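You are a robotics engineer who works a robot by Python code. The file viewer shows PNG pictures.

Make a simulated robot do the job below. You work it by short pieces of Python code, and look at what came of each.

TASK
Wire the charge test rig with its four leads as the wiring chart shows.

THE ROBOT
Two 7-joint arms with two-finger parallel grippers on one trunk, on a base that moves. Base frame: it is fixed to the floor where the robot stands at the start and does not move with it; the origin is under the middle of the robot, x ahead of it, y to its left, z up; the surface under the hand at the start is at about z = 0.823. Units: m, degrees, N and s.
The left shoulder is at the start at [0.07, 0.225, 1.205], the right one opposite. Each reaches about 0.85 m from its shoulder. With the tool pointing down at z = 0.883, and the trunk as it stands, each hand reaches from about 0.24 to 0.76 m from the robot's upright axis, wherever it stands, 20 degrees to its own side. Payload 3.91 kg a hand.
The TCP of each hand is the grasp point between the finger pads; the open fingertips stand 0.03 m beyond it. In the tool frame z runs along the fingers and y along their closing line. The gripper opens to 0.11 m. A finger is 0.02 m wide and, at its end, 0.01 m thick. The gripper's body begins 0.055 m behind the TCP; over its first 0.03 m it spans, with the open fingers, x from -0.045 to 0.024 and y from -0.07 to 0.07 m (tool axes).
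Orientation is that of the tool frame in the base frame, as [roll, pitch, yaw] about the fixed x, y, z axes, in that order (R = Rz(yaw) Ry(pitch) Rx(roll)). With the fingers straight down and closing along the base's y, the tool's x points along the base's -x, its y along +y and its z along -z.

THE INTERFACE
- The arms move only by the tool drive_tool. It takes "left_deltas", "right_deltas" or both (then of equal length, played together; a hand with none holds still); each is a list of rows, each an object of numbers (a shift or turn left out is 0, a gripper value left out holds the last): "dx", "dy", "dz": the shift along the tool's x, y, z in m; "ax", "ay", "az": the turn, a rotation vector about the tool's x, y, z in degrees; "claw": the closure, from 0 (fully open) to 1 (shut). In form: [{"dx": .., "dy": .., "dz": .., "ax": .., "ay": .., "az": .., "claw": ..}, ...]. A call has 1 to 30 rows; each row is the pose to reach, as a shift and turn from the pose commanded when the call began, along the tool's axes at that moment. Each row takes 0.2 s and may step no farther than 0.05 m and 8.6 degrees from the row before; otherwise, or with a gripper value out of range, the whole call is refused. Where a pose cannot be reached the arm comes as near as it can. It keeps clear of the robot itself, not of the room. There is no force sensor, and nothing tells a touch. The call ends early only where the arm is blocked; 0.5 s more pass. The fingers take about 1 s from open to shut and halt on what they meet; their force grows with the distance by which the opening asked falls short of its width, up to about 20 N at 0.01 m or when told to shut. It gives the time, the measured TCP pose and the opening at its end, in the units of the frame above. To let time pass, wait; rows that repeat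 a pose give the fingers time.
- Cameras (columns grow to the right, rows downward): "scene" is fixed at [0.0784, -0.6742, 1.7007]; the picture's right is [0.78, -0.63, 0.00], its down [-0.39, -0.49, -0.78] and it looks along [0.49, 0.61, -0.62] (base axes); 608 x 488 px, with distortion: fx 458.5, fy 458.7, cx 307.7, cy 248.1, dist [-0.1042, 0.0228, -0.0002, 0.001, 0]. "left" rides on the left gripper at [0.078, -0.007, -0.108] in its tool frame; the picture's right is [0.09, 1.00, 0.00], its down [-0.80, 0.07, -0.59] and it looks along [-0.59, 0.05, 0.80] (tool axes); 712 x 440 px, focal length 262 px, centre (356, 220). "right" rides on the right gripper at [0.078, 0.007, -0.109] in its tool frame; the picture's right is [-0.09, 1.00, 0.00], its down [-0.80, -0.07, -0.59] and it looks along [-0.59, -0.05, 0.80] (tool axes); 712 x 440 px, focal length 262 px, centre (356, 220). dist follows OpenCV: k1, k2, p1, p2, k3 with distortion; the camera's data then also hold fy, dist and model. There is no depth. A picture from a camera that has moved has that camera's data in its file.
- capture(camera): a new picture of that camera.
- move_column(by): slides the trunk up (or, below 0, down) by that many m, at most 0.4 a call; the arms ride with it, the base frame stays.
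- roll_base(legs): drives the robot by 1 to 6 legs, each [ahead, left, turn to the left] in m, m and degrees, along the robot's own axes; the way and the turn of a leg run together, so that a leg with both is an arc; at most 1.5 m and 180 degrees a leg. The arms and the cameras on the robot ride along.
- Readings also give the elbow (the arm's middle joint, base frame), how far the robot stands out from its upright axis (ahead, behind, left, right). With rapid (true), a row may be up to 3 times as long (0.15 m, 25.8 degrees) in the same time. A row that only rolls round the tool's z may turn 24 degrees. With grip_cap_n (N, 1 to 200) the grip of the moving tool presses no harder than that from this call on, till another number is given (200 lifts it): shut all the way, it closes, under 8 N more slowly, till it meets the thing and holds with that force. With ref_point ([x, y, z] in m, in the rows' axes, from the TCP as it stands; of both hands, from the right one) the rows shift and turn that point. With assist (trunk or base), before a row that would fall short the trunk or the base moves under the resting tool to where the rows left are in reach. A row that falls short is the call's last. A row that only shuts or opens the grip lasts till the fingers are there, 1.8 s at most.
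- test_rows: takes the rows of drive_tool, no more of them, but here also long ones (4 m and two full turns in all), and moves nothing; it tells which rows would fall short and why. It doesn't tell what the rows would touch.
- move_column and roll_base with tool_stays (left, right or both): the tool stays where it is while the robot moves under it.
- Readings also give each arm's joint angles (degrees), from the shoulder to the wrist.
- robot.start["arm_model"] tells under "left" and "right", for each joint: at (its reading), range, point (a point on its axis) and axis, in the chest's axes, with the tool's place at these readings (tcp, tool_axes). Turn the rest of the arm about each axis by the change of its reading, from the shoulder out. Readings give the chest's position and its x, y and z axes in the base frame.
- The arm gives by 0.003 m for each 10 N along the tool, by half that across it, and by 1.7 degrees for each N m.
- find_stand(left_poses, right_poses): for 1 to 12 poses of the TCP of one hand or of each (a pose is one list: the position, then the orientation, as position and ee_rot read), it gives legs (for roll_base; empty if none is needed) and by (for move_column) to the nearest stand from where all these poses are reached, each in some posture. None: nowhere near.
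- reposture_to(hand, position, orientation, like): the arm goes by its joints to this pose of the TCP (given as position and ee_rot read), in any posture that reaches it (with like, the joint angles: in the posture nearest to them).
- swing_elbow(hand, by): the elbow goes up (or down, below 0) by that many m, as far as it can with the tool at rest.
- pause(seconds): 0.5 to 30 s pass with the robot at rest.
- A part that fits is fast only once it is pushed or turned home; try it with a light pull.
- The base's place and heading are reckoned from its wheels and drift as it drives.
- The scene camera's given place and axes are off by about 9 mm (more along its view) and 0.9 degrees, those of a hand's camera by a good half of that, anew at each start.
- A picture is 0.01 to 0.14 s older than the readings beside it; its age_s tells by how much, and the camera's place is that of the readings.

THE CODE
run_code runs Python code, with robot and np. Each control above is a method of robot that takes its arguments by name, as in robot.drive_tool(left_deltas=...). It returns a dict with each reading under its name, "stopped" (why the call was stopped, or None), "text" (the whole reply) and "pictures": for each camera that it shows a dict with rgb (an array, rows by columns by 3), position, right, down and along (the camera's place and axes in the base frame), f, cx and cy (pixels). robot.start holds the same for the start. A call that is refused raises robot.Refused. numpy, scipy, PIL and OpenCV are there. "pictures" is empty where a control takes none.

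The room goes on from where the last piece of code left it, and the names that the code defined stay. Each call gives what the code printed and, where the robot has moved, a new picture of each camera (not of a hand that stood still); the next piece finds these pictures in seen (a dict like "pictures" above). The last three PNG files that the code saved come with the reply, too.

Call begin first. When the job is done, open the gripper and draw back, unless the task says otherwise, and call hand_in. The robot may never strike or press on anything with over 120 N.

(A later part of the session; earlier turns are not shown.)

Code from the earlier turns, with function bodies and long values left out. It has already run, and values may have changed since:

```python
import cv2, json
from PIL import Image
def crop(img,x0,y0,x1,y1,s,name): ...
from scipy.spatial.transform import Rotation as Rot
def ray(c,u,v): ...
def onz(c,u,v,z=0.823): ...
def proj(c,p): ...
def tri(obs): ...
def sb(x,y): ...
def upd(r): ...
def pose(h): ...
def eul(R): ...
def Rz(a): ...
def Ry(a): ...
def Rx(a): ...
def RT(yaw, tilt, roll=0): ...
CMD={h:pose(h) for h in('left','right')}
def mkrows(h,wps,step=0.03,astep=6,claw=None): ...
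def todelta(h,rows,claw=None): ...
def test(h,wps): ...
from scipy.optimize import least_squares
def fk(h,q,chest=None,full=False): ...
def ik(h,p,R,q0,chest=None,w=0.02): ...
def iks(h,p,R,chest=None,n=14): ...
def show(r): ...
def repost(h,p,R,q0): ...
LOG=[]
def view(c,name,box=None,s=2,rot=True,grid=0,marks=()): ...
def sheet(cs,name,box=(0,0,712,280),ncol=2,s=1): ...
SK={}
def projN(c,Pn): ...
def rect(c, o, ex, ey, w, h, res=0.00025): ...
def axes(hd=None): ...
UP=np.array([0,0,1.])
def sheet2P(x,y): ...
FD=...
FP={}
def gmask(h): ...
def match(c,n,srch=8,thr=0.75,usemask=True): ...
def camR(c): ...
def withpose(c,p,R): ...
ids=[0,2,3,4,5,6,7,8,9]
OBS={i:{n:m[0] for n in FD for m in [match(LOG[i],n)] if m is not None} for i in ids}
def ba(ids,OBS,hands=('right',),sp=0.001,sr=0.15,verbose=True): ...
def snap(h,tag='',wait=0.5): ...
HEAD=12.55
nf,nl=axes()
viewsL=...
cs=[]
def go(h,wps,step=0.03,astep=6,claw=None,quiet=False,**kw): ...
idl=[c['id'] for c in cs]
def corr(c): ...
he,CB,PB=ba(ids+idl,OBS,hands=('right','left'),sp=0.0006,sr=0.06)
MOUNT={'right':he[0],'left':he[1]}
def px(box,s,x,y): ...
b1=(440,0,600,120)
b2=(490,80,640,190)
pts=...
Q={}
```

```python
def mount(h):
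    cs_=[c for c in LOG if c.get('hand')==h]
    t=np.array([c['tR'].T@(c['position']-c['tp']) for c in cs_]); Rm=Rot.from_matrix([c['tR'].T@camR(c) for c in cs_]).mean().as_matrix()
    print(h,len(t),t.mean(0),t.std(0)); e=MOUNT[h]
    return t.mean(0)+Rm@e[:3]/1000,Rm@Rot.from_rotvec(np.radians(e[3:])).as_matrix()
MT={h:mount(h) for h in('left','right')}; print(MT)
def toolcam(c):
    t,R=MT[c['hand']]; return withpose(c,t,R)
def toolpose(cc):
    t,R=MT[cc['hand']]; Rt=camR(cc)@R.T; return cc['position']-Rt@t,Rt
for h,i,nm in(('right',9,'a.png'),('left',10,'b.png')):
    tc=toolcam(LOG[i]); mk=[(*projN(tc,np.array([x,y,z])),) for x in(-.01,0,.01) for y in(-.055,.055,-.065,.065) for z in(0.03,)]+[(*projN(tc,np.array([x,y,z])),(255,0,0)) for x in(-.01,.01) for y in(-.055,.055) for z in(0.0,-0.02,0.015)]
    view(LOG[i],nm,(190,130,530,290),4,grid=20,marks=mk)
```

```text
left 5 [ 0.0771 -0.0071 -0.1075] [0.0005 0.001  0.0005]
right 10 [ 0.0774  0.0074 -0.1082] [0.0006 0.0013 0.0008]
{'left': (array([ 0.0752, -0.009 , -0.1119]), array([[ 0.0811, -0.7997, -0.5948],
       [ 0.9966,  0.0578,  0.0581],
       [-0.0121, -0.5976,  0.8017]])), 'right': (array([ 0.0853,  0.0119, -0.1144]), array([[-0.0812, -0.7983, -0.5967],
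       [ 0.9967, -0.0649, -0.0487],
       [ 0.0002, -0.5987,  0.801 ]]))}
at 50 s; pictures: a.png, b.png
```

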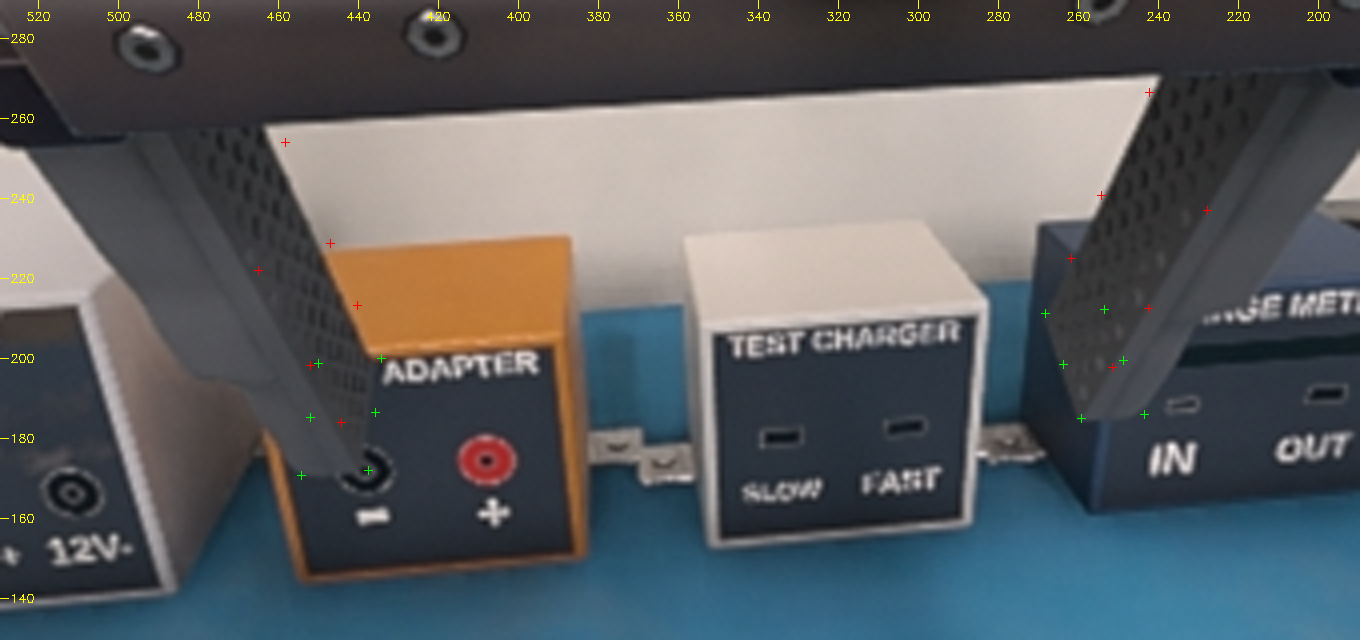

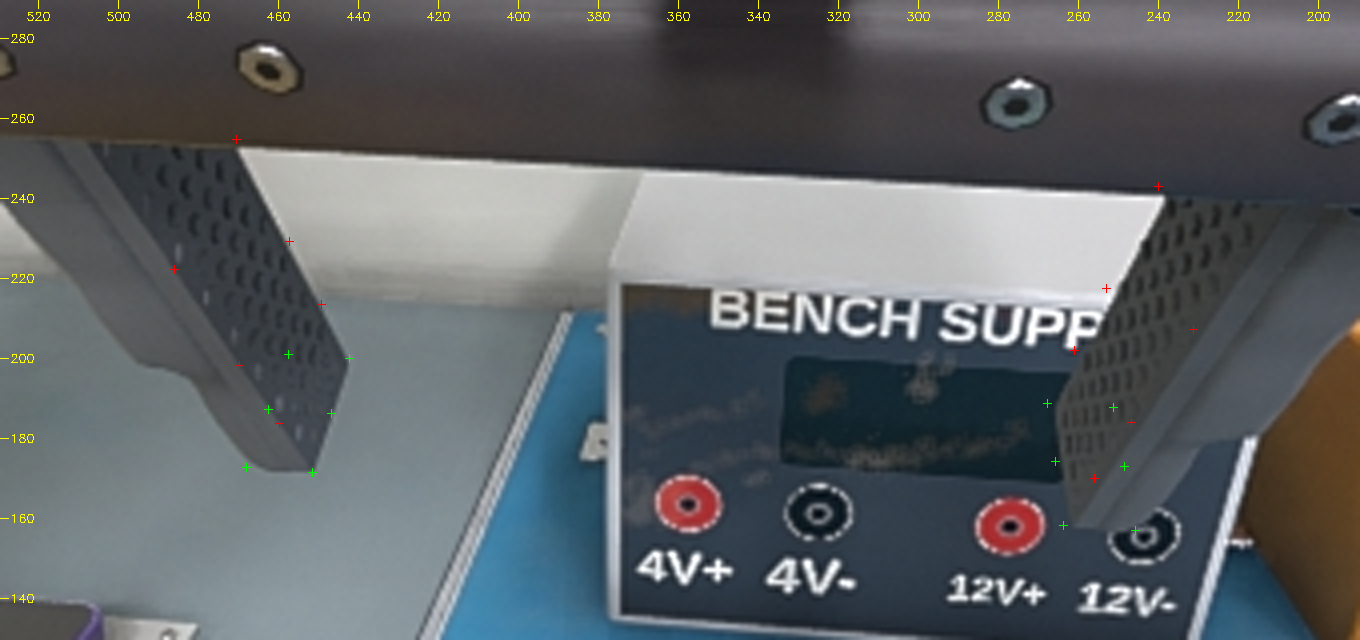

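```python
O=PB['SLOW'].copy(); O[2]=0.823
def W(f,l,h): return O+nf*f+nl*l+UP*h
def FL(p): d=np.array(p)-O; return np.array([d@nf,d@nl,d[2]])
print(FL([0,0,0]),FL(pose('left')[0]),FL(pose('right')[0]))
view(CB[13],'a.png',(200,60,480,240),4)
Image.fromarray(rect(CB[13],PB['12V+']+UP*0.03,-nl,-UP,0.25,0.16,0.00025)[0]).save('a.png')
go('left',[(W(-0.2,0.55,0.22),RT(12.55,30))])
go('right',[(W(-0.24,-0.05,0.22),RT(12.55,30))])
hd=np.radians(-0.3); d=W(-0.66,0.334,0)[:2]-np.array([0.0004,0.0019]); print(d)
r=upd(robot.roll_base(legs=[[0,0,12.85],[0.078,0,0]])); print(r['text'])
CMD={h:pose(h) for h in('left','right')}
```

```text
[-0.7384  0.3339 -0.823 ] [-0.1007  0.2776  0.1257] [-0.2744 -0.1083  0.1977]
left at [0.4772 0.3281 1.0428] [-180.    30.1 -167.5] err mm [-1.4  0.1 -0.2] 0.11 open 0.11 q [107.9, 76.0, -93.3, 124.2, -84.1, -14.7, 149.2]
right at [ 0.5704 -0.2656  1.0424] [-179.9   29.9 -167.3] err mm [ 0.5  0.8 -0.6] 0.17 open 0.1097 q [90.1, 61.7, -75.8, 104.1, -77.5, -11.2, 117.5]
[0.0761 0.0153]
time_s: 56.9
left_position: [0.4698, 0.4417, 1.0412]
left_ee_rot: [180.0, 30.1, -154.9]
left_opening: 0.11
left_joint angles: [108.0, 76.1, -93.2, 124.4, -84.1, -14.7, 149.2]
left_elbow: [0.1177, 0.5512, 1.2298]
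right_position: [0.689, -0.1194, 1.0435]
right_ee_rot: [-180.0, 29.9, -154.8]
right_opening: 0.1097
right_joint angles: [90.1, 61.8, -75.8, 104.2, -77.5, -11.1, 117.5]
right_elbow: [0.4031, -0.4018, 1.2076]
trunk travel left (down, up): [-0.697, 0.243]
robot x, y, heading: [0.0739, 0.0163, 12.5]
stands out: [0.606, 0.265, 0.58, 0.553]
chest position: [0.0797, 0.0178, 1.2021]
chest axes: [[0.9758, 0.2186, -0.0036], [-0.2186, 0.9758, -0.0001], [0.0035, 0.0009, 1.0]]
at 57 s; pictures: scene, right, left, a.png
```

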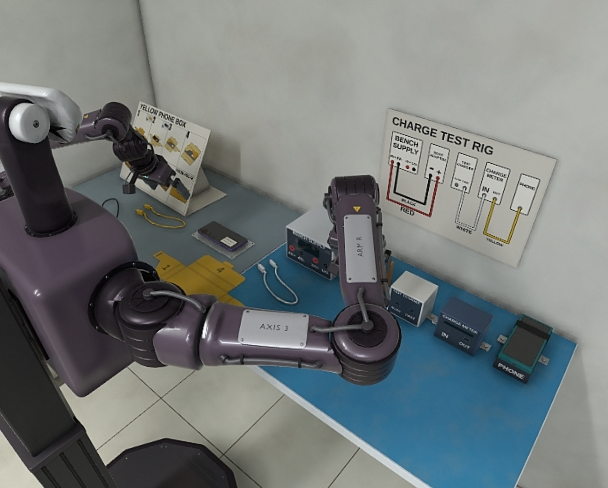

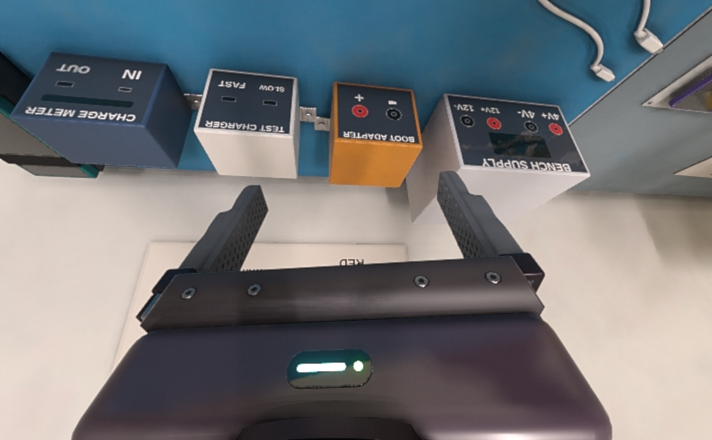

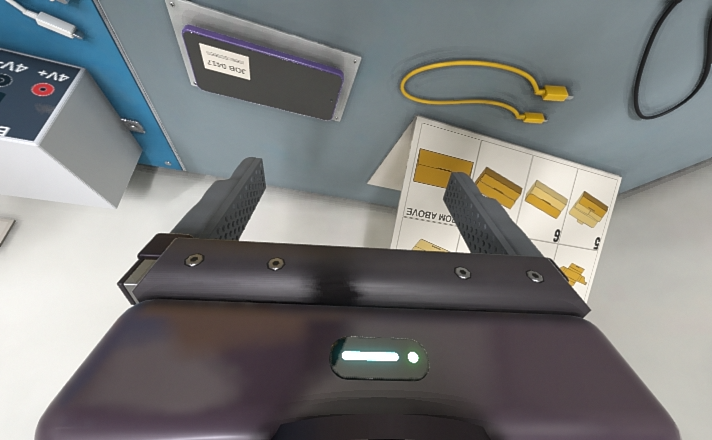

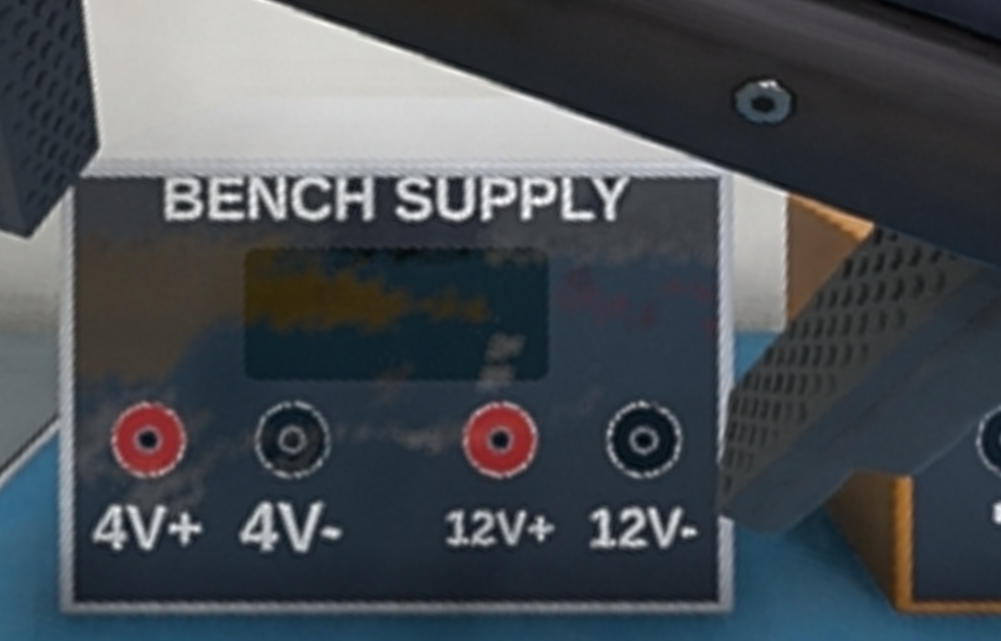

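```python
TZ=0.8235; O[2]=TZ
def FL(p): d=np.array(p)-O; return np.array([d@nf,d@nl,d[2]])
FR={n:FL(FP[n]) for n in FP}
def setrig(o,hd):
    global O,HEAD,nf,nl
    O=np.array(o,float); HEAD=hd; nf,nl=axes(hd)
    for n in FR: FP[n]=W(*FR[n])
def loc(c,srch=10,usemask=True,verbose=True,thr=0.78,sp=0.002,sr=0.1):
    cc=corr(c); ob={n:m[0] for n in FD for m in [match(cc,n,srch,thr,usemask)] if m is not None}
    if len(ob)<3:
        if verbose: print('loc: only',len(ob),'features')
        cc['nob']=0; return cc
    names=list(ob); Pn=np.array([FP[n] for n in names]); uv=np.array([ob[n] for n in names]); Rc=camR(cc)
    mk=lambda x:withpose(cc,cc['position']+x[:3]/1000,Rot.from_rotvec(np.radians(x[3:])).as_matrix()@Rc)
    f=lambda x:np.r_[((projN(mk(x),Pn)-uv)/0.1).ravel(),x[:3]/(sp*1000),x[3:]/sr]
    s=least_squares(f,np.zeros(6),loss='cauchy',f_scale=2); out=mk(s.x); res=np.linalg.norm(projN(out,Pn)-uv,axis=1)
    out['nob']=int((res<0.5).sum()); out['dx']=s.x
    if verbose: print('loc: n',out['nob'],'/',len(ob),'shift(f,l,h)',np.round([s.x[:3]@nf,s.x[:3]@nl,s.x[2]],2),'rot',np.round(s.x[3:],2),'med res',round(float(np.median(res)),2))
    return out
def reg(c,srch=20):
    cc=corr(c); cl=loc(c,srch,sp=0.02,sr=1.0)
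    assert cl['nob']>=5
    dR=camR(cc)@camR(cl).T; dy=np.degrees(Rot.from_matrix(dR).as_rotvec()[2])
    near=W(0,FL(cl['position'])[1],0.043); near2=dR@(near-cl['position'])+cc['position']
    o=Rz(dy)@(O-near)+near2; print('rig moved',np.round((near2-near)*1000,1),'yaw',round(dy,2)); o[2]=TZ
    setrig(o,HEAD+dy)
WH={n:FL(Q[n]) for n in Q}
c=snap('right'); reg(c); cl=loc(c)
for n in WH: print(n,np.round(WH[n]*1000,1))
print(HEAD)
def grasp_pose(fl,hd,tilt,clear=0.001,roll=0):
    # pad centre line crosses the table point fl=(f,l); lowest finger corner `clear` above the table
    R=RT(HEAD+hd,tilt,roll); t=np.radians(tilt)
    tip=W(fl[0],fl[1],clear+0.01*abs(np.sin(t)))
    return tip-R[:,2]*0.03,R
pA,RA=grasp_pose((-0.091,0.395),77.5,10)
test('right',[(W(-0.12,0.2,0.2),RT(HEAD+40,15)),(pA+UP*0.08,RA),(pA,RA)])
test('left',[(pA+UP*0.18,RT(HEAD+40,15)),(pA+UP*0.08,RA),(pA,RA)])
iks('right',pA,RA); print(); iks('left',pA,RA)
```

```text
loc: n 26 / 26 shift(f,l,h) [0.6  1.55 0.49] rot [0.06 0.05 0.16] med res 0.04
rig moved [ 0.1 -2.5 -0.3] yaw -0.16
loc: n 26 / 26 shift(f,l,h) [ 0.09 -0.27  0.44] rot [0.06 0.04 0.  ] med res 0.04
A tff [-87.3 401.6  15.3]
A tfn [-95.9 403.1  16.1]
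A trf [-92.7 377.9  14. ]
A trn [-103.9  378.2   18.5]
A bfn [-94.5 403.9  -0.8]
A brn [-100.4  380.1   -1. ]
A tip tn [-88.6 412.9  10.6]
A tip tf [-89.  408.5  16.2]
A tip bn [-90.1 411.3   0.7]
C tff [-48.4 394.6  11.1]
C tfn [-54.6 396.3  10.8]
C trf [-55.5 369.9  11.7]
C trn [-65.5 370.7  15.1]
C bfn [-54.6 396.2  -0.3]
C brn [-59.8 372.5  -1.4]
C tip tn [-50.4 402.3   8.8]
12.388029527812693
every row is in reach
left hand would fall short: row 1, 2, 3 (row 1: joint 5, 7 at its end (1 is at the shoulder); short by 0.2 m and 22.0 degrees; another posture of the arm reaches the last pose; with assist the robot looks for a place from which the rows are in reach)
   [ 84.  -1. -99.  51. -71.   5.  66.] margin 13 elbow [ 0.48 -0.1   1.17]
   [ 32. -20. -18.  67.  11. -98. -62.] margin 3 elbow [ 0.33 -0.04  0.98]

   [  98.   -3. -128.   60.  -68.   19. -129.] margin 16 elbow [0.39 0.29 1.23]
   [  36.   -4.  -34.   72.   23. -109.   86.] margin 6 elbow [0.29 0.26 0.97]
at 57 s; pictures: scene
```

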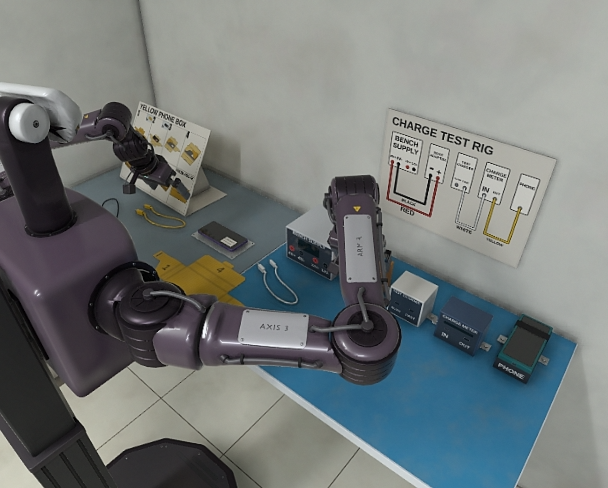

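```python
def cw(op): return float(np.clip(1-op/0.11,0,1))
def grip(h,op=None,**kw):
    r=upd(robot.drive_tool(**{h+'_deltas':[dict(claw=1.0 if op is None else cw(op))]},**kw)); 
    r=upd(robot.pause(seconds=0.6)); print(h,'opening',r[h+'_opening'],r['stopped']); return r
pA,RA=grasp_pose((-0.095,0.389),77.5,10)
go('right',[(W(-0.13,0.2,0.21),RT(HEAD+40,15)),(pA+UP*0.14,RA)],claw=cw(0.03))
go('right',[(pA+UP*0.04,RA)])
c=snap('right'); cl=loc(c,usemask=False)
def topview(c,fl,hd,h,w=0.1,d=0.1,res=0.0001):
    a,b=axes(HEAD+hd); return rect(c,W(fl[0],fl[1],h),-b,-a,w,d,res)[0]
im=topview(cl,(-0.095,0.389),77.5,0.016); cv2.line(im,(500,0),(500,1000),(0,255,0),1); cv2.line(im,(0,500),(1000,500),(0,255,0),1); Image.fromarray(im).save('a.png')
view(c,'b.png',(200,40,520,280),4,grid=20)
```

```text
right at [0.6171 0.1842 0.9932] [-179.9   10.   -89.9] err mm [ 0.1 -2.2 -2.6] 0.22 open 0.0297 q [108.6, 2.4, -110.8, 66.9, -68.0, 26.6, 80.8]
right at [0.6172 0.1856 0.8932] [180.    9.9 -89.8] err mm [ 0.2 -0.8 -2.6] 0.33 open 0.0297 q [97.6, 1.2, -114.0, 64.1, -61.2, 18.9, 79.9]
loc: n 4 / 4 shift(f,l,h) [ 1.9  -0.82  0.32] rot [-0.05 -0.07  0.03] med res 0.06
at 63 s; pictures: scene, right, a.png, b.png
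```

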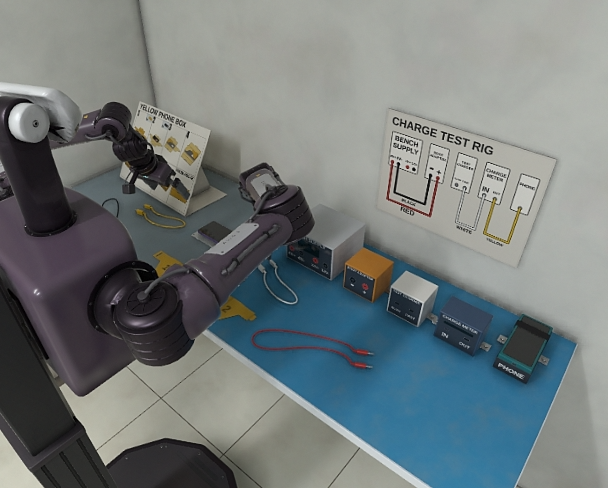

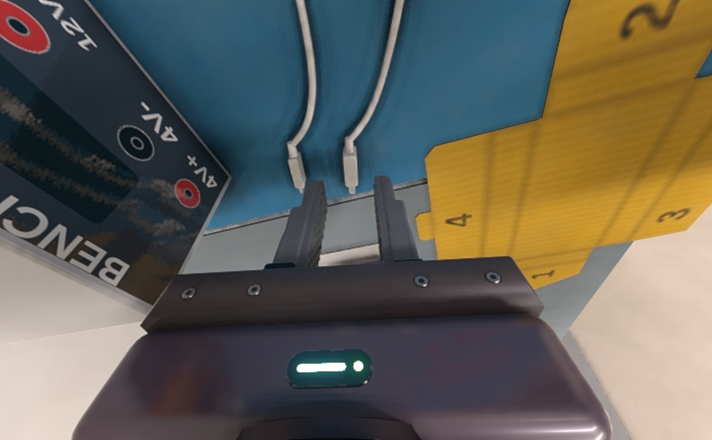

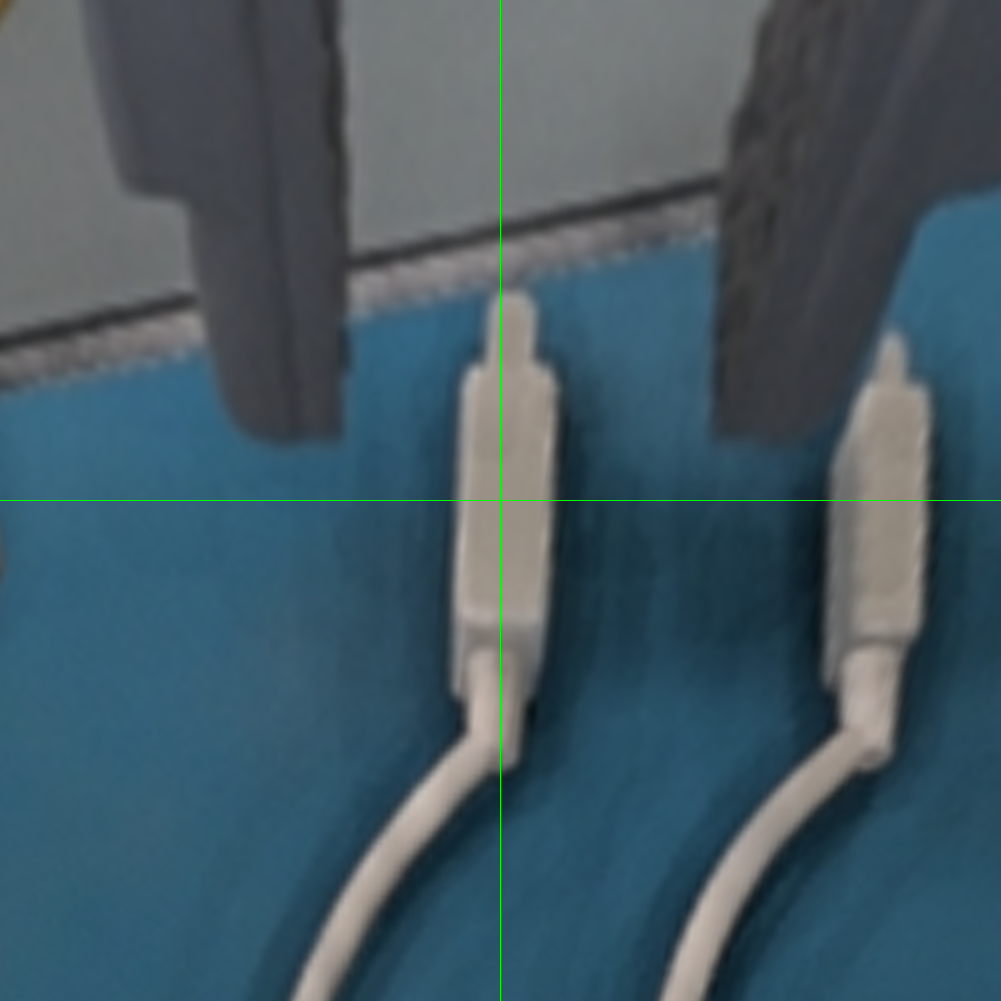

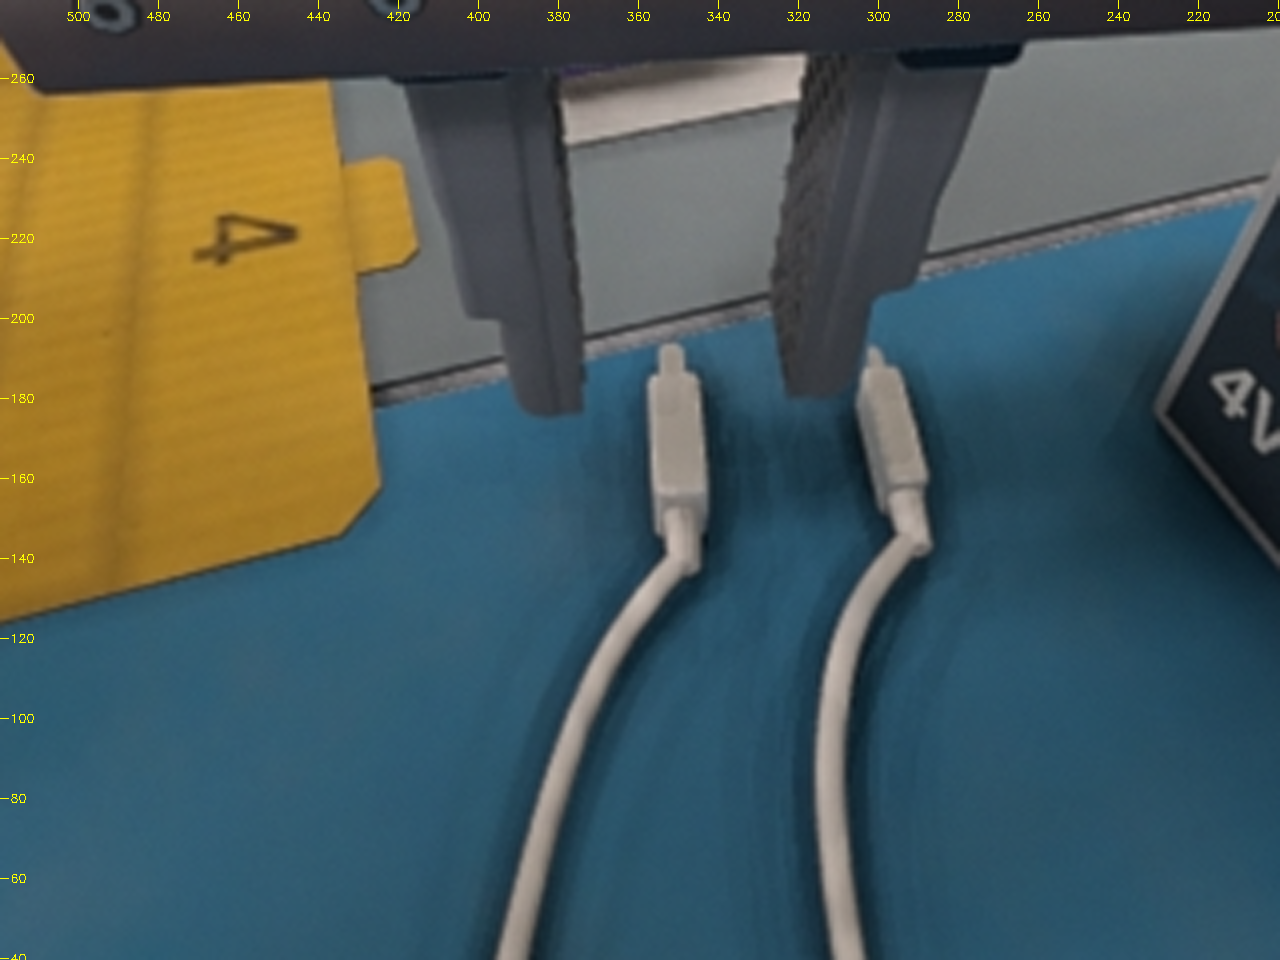

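```python
def sync(h,cl):
    p,R=toolpose(cl); d=(p-CMD[h][0])*1000
    print('sync: cam-tool minus cmd (f,l,h)',np.round([d@nf,d@nl,d[2]],2),'rot',np.round(np.degrees(Rot.from_matrix(R@CMD[h][1].T).as_rotvec()),2),'| minus reading',np.round((p-cl['tp'])*1000,1))
    CMD[h]=(p,R)
sync('right',cl)
pA,RA=grasp_pose((-0.0945,0.388),76,10,clear=0.003)
go('right',[(pA,RA)],step=0.015)
grip('right')
c=snap('right'); cl=loc(c,usemask=False); view(c,'a.png',(250,100,450,250),6,grid=10)
print(FL(toolpose(cl)[0]),FL(pA))
go('right',[(pA+UP*0.08,RA)],step=0.015)
c=snap('right'); view(c,'b.png',(150,0,550,280),3,grid=20)
```

```text
sync: cam-tool minus cmd (f,l,h) [ 1.18 -1.56 -2.37] rot [-0.11 -0.1   0.08] | minus reading [ 1.5 -0.7  0.4]
right at [0.6172 0.1858 0.8584] [-180.     9.7  -91.6] err mm [-0.4  0.3  0.6] 0.3 open 0.0297 q [94.6, -0.4, -116.7, 61.8, -58.0, 18.0, 81.4]
right opening 0.0078 None
loc: n 4 / 4 shift(f,l,h) [ 0.59 -1.   -0.09] rot [ 0.02  0.04 -0.01] med res 0.06
[-0.0943  0.3821  0.0357] [-0.0958  0.3829  0.0343]
right at [0.6172 0.1864 0.9395] [-179.8   10.1  -91.5] err mm [-0.4  0.9  1.7] 0.23 open 0.0078 q [102.3, 2.1, -112.3, 66.4, -63.9, 21.1, 82.5]
at 68 s; pictures: scene, right, a.png, b.png
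```

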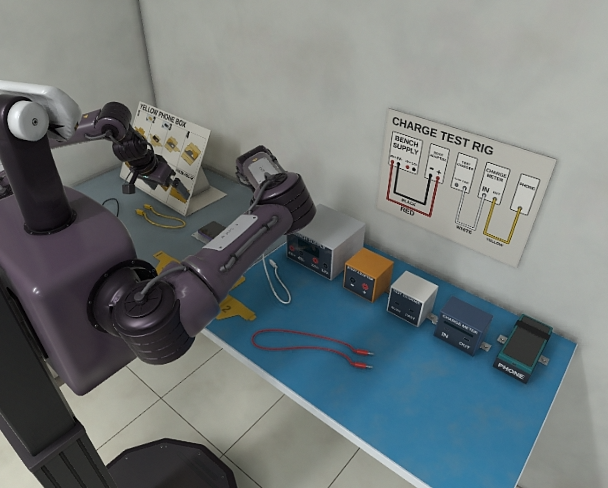

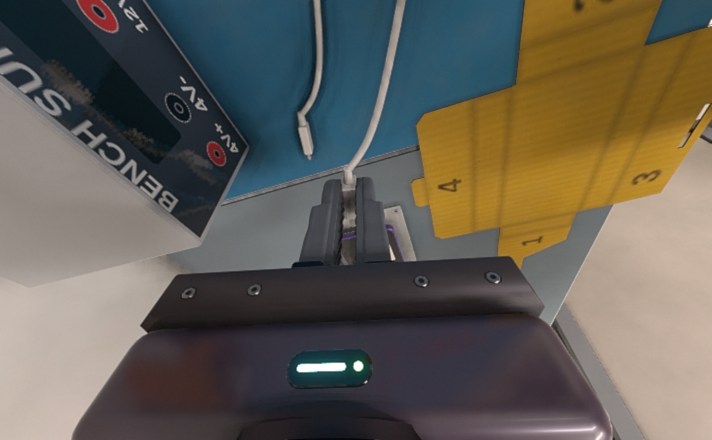

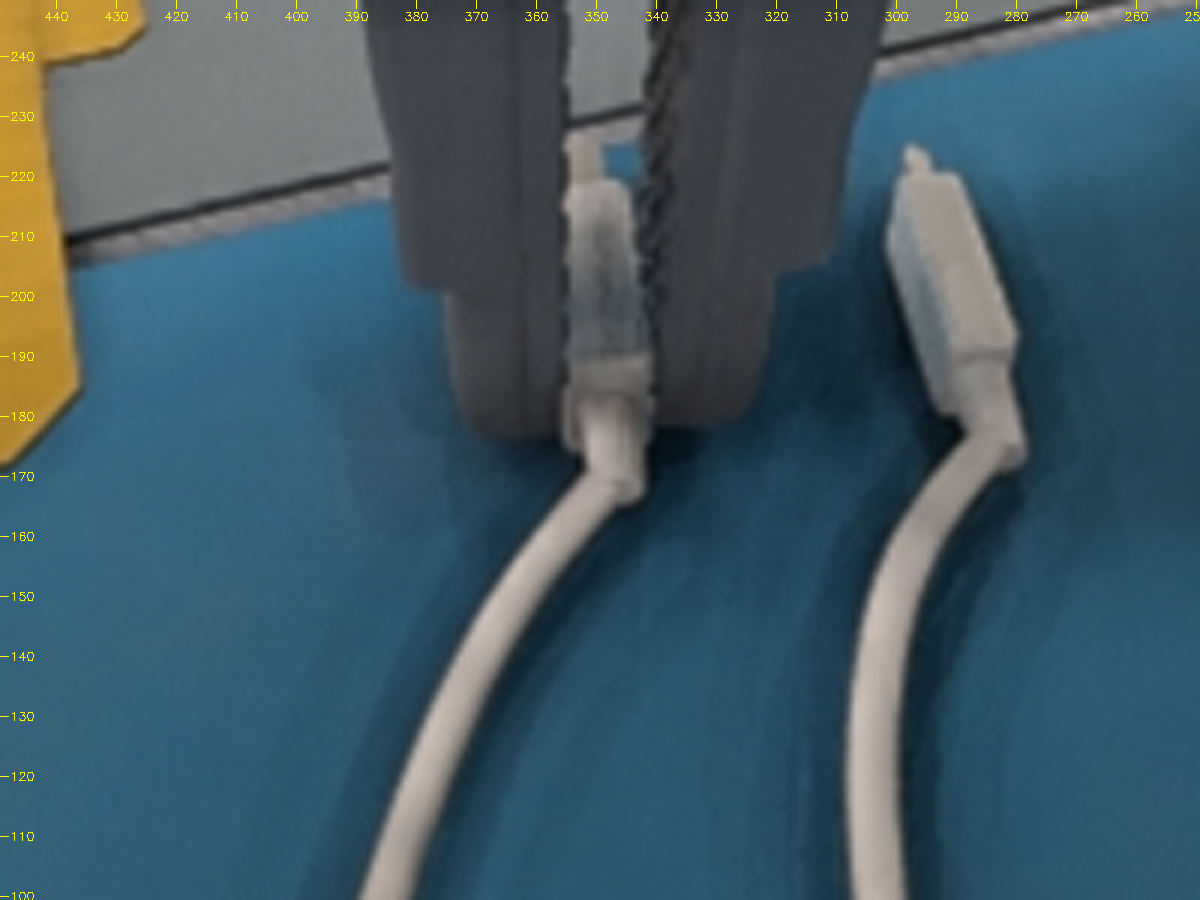

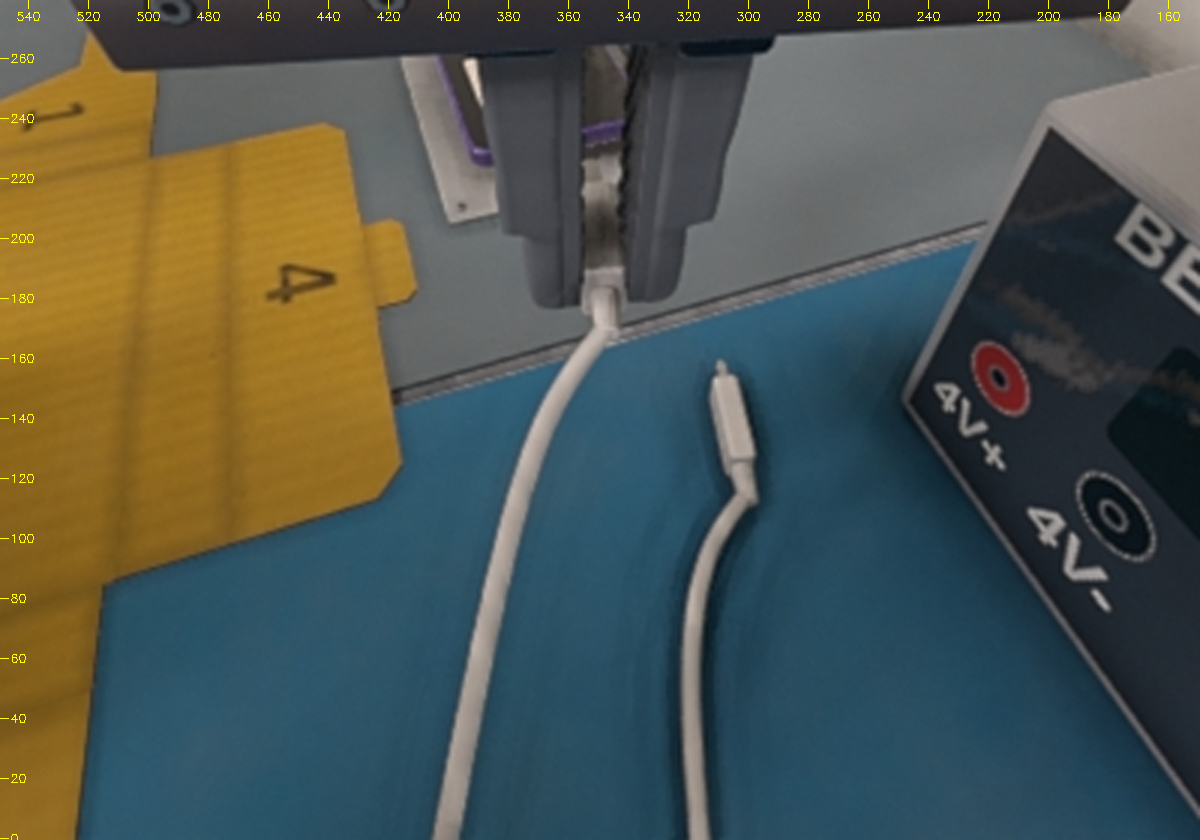

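```python
wp=[(W(-0.13,0.33,0.25),RT(HEAD+76,10)),(W(-0.14,0.30,0.38),RT(HEAD+76,15))]
test('right',wp)
go('right',wp[:1],step=0.02)
s=snap('scene'); view(s,'a.png',(200,170,400,370),4,rot=False)
```

```text
every row is in reach
right at [0.5951 0.1263 1.0758] [-179.8   10.   -91.5] err mm [-0.4 -0.2  2.3] 0.21 open 0.0078 q [121.2, 14.4, -109.8, 83.3, -70.8, 32.0, 86.0]
at 71 s; pictures: scene, right, a.png
```

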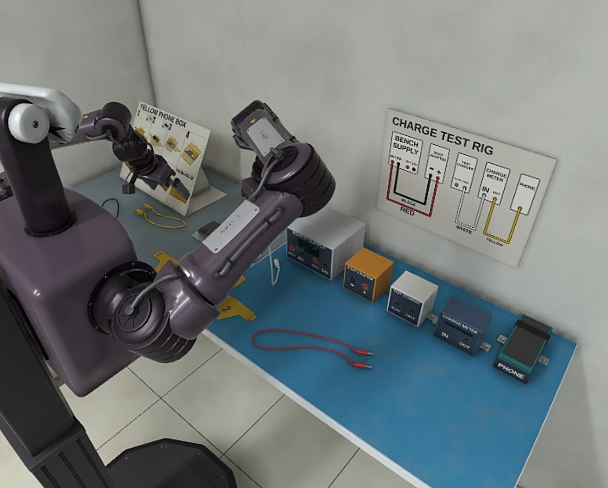

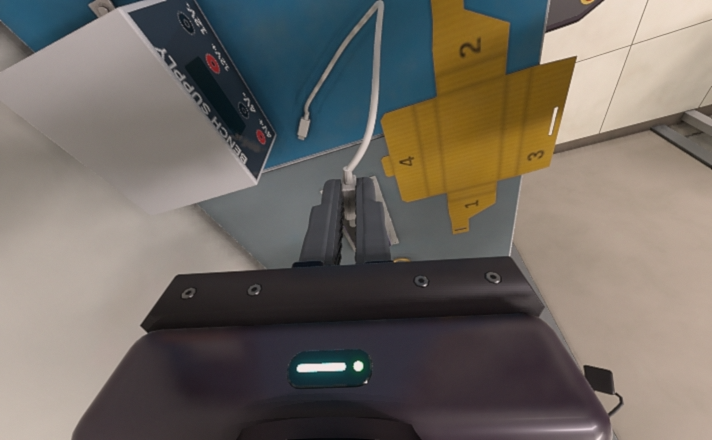

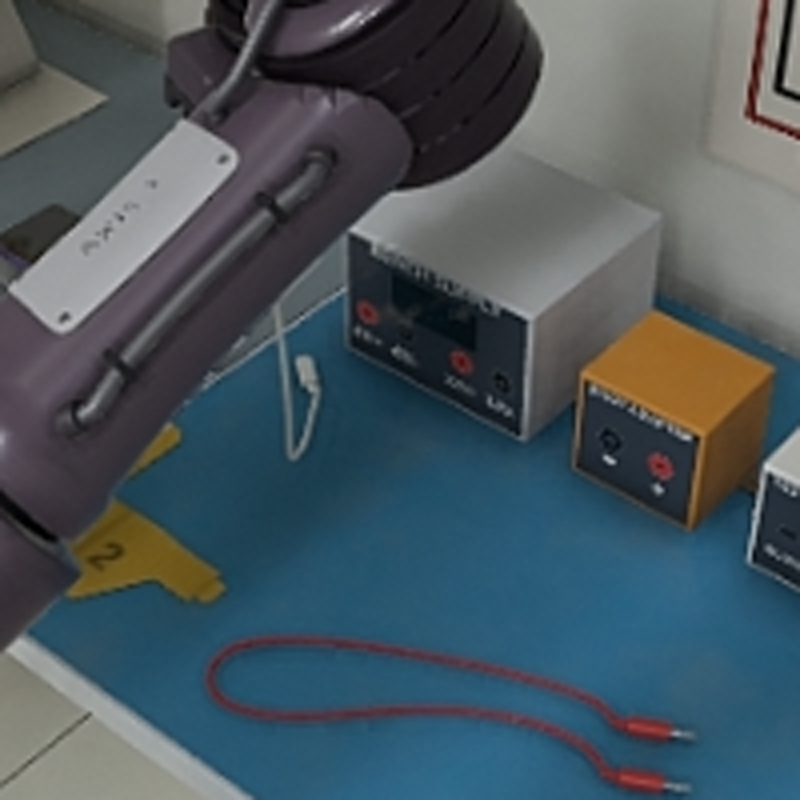

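```python
go('right',wp[1:],step=0.02)
wl=[(W(-0.22,0.56,0.28),RT(HEAD-65,50))]
test('left',wl)
go('left',wl)
c=snap('left'); view(c,'a.png',(100,0,600,260),2.5,grid=20)
```

```text
right at [0.5929 0.096  1.2056] [-180.    14.7  -91.5] err mm [0.7 1.  2.1] 0.32 open 0.0078 q [139.1, 17.3, -115.8, 81.3, -70.4, 50.5, 82.7]
every row is in reach
left at [0.4592 0.3329 1.1044] [-179.7   50.2  127.5] err mm [0.9 1.1 0.9] 0.3 open 0.11 q [102.2, 89.9, -85.9, 124.3, -54.5, 30.1, 75.8]
at 78 s; pictures: scene, right, left, a.png
```

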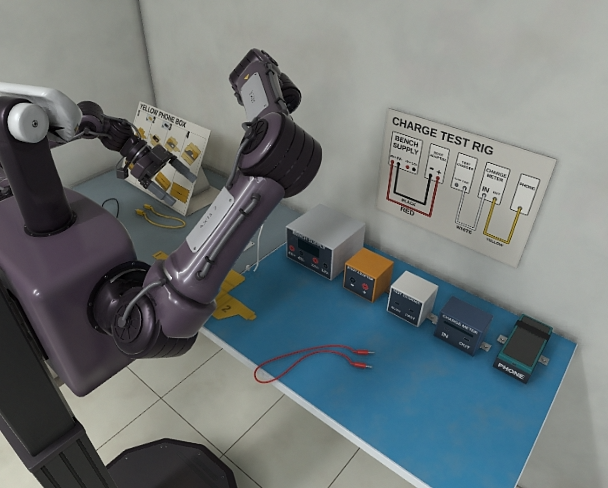

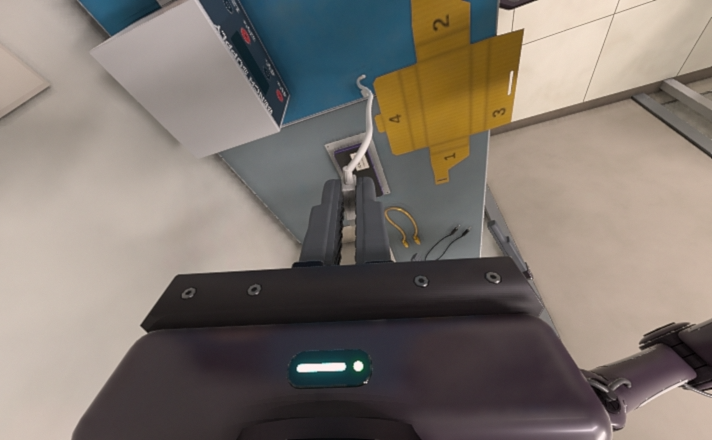

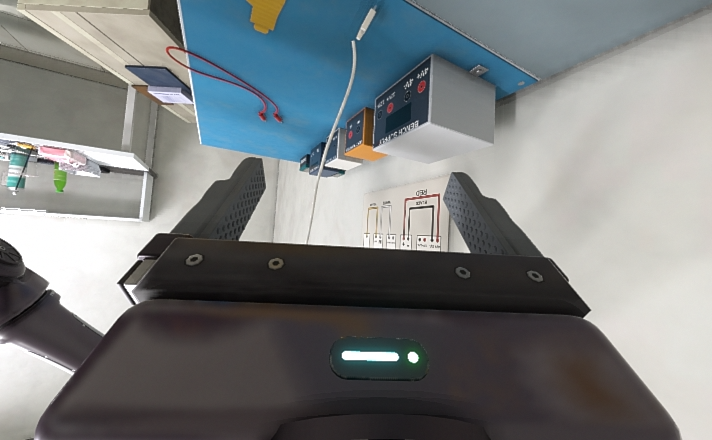

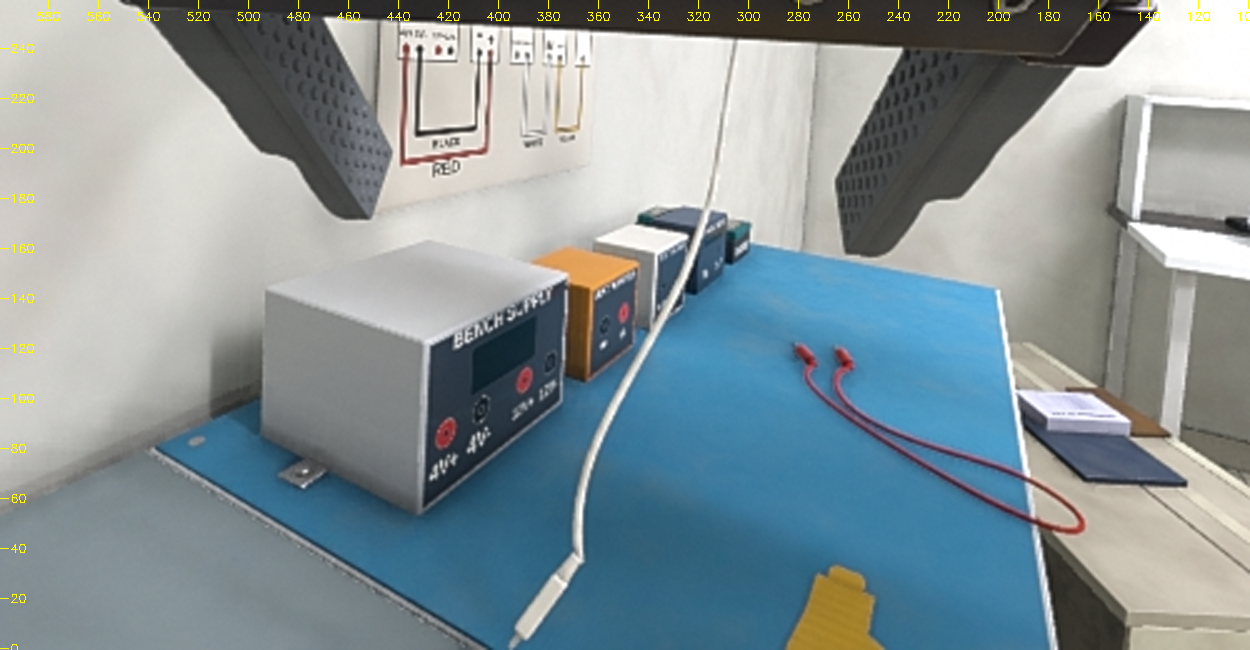

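```python
ss=[LOG[-2]]+[snap('scene',wait=w) for w in(0,0.5,0.5)]
Image.fromarray(np.vstack([np.hstack([cv2.resize(s['rgb'][220:410,200:400],None,fx=3,fy=3,interpolation=cv2.INTER_CUBIC) for s in ss[i:i+2]]) for i in(0,2)])).save('a.png')
```

```text
at 83 s; pictures: scene, a.png
```

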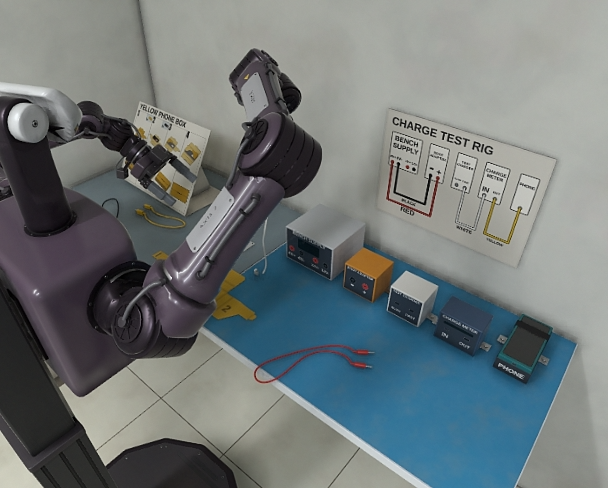

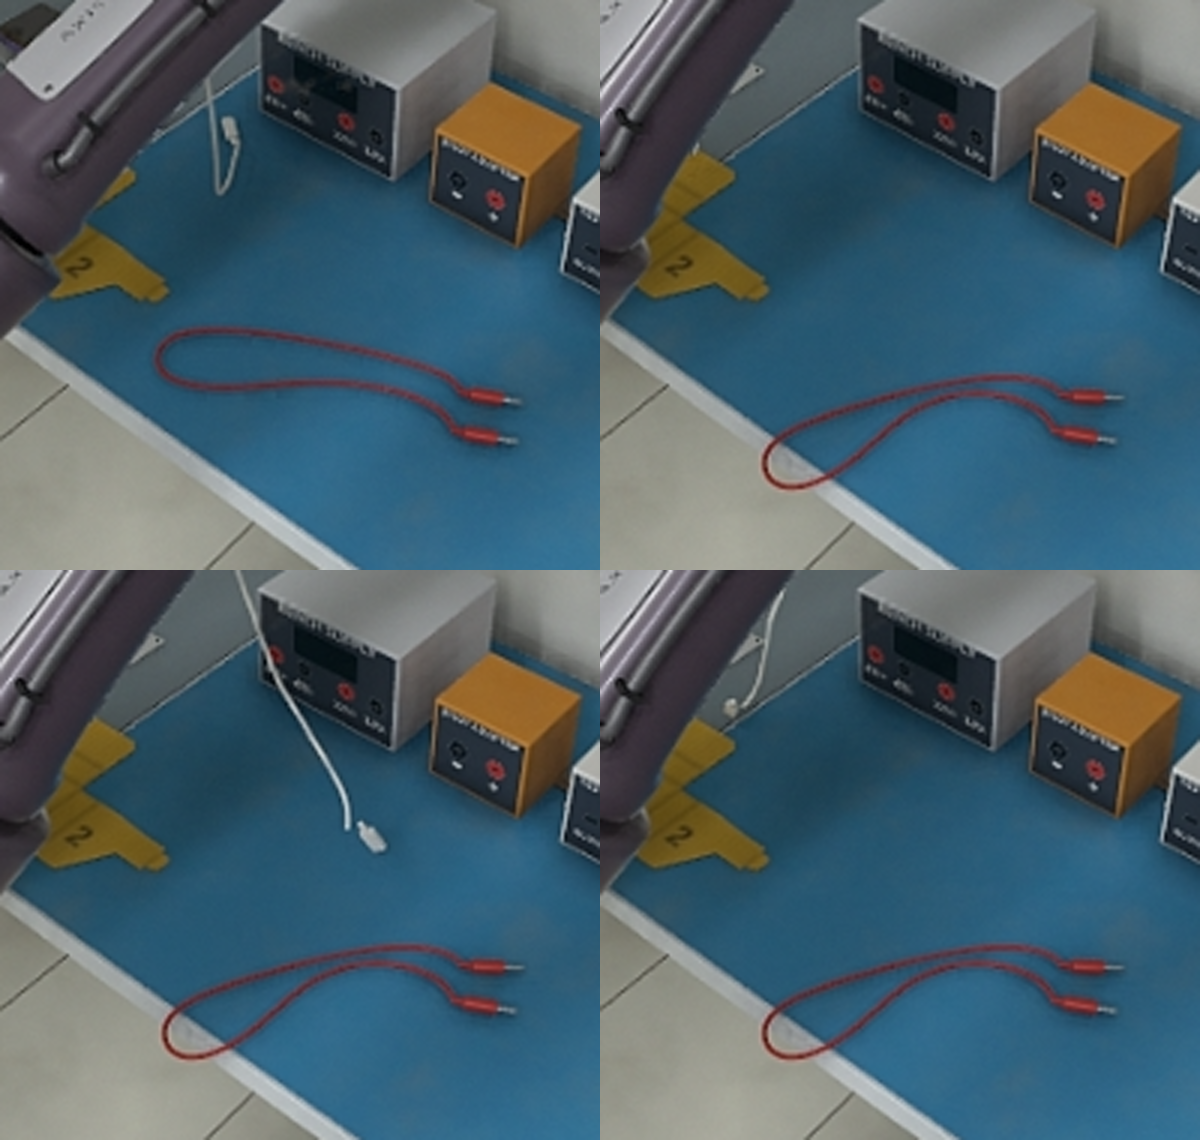

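```python
go('right',[(W(-0.15,0.26,0.25),RT(HEAD+76,15))],step=0.02)
ss=[snap('scene',wait=w) for w in(0.5,0.5,0.5,0.5)]
def quad(ss,name,box=(200,200,420,410),s=2.7):
    Image.fromarray(np.vstack([np.hstack([cv2.resize(q['rgb'][box[1]:box[3],box[0]:box[2]],None,fx=s,fy=s,interpolation=cv2.INTER_CUBIC) for q in ss[i:i+2]]) for i in range(0,len(ss),2)])).save(name)
quad(ss,'a.png')
c=snap('left'); view(c,'b.png',(100,0,600,260),2.5,grid=20)
```

```text
right at [0.5905 0.0539 1.0743] [-180.    14.8  -91.5] err mm [-0.5  0.1  0.8] 0.23 open 0.0078 q [127.7, 30.2, -117.1, 99.0, -61.3, 32.3, 87.4]
at 92 s; pictures: scene, right, a.png, b.png
```

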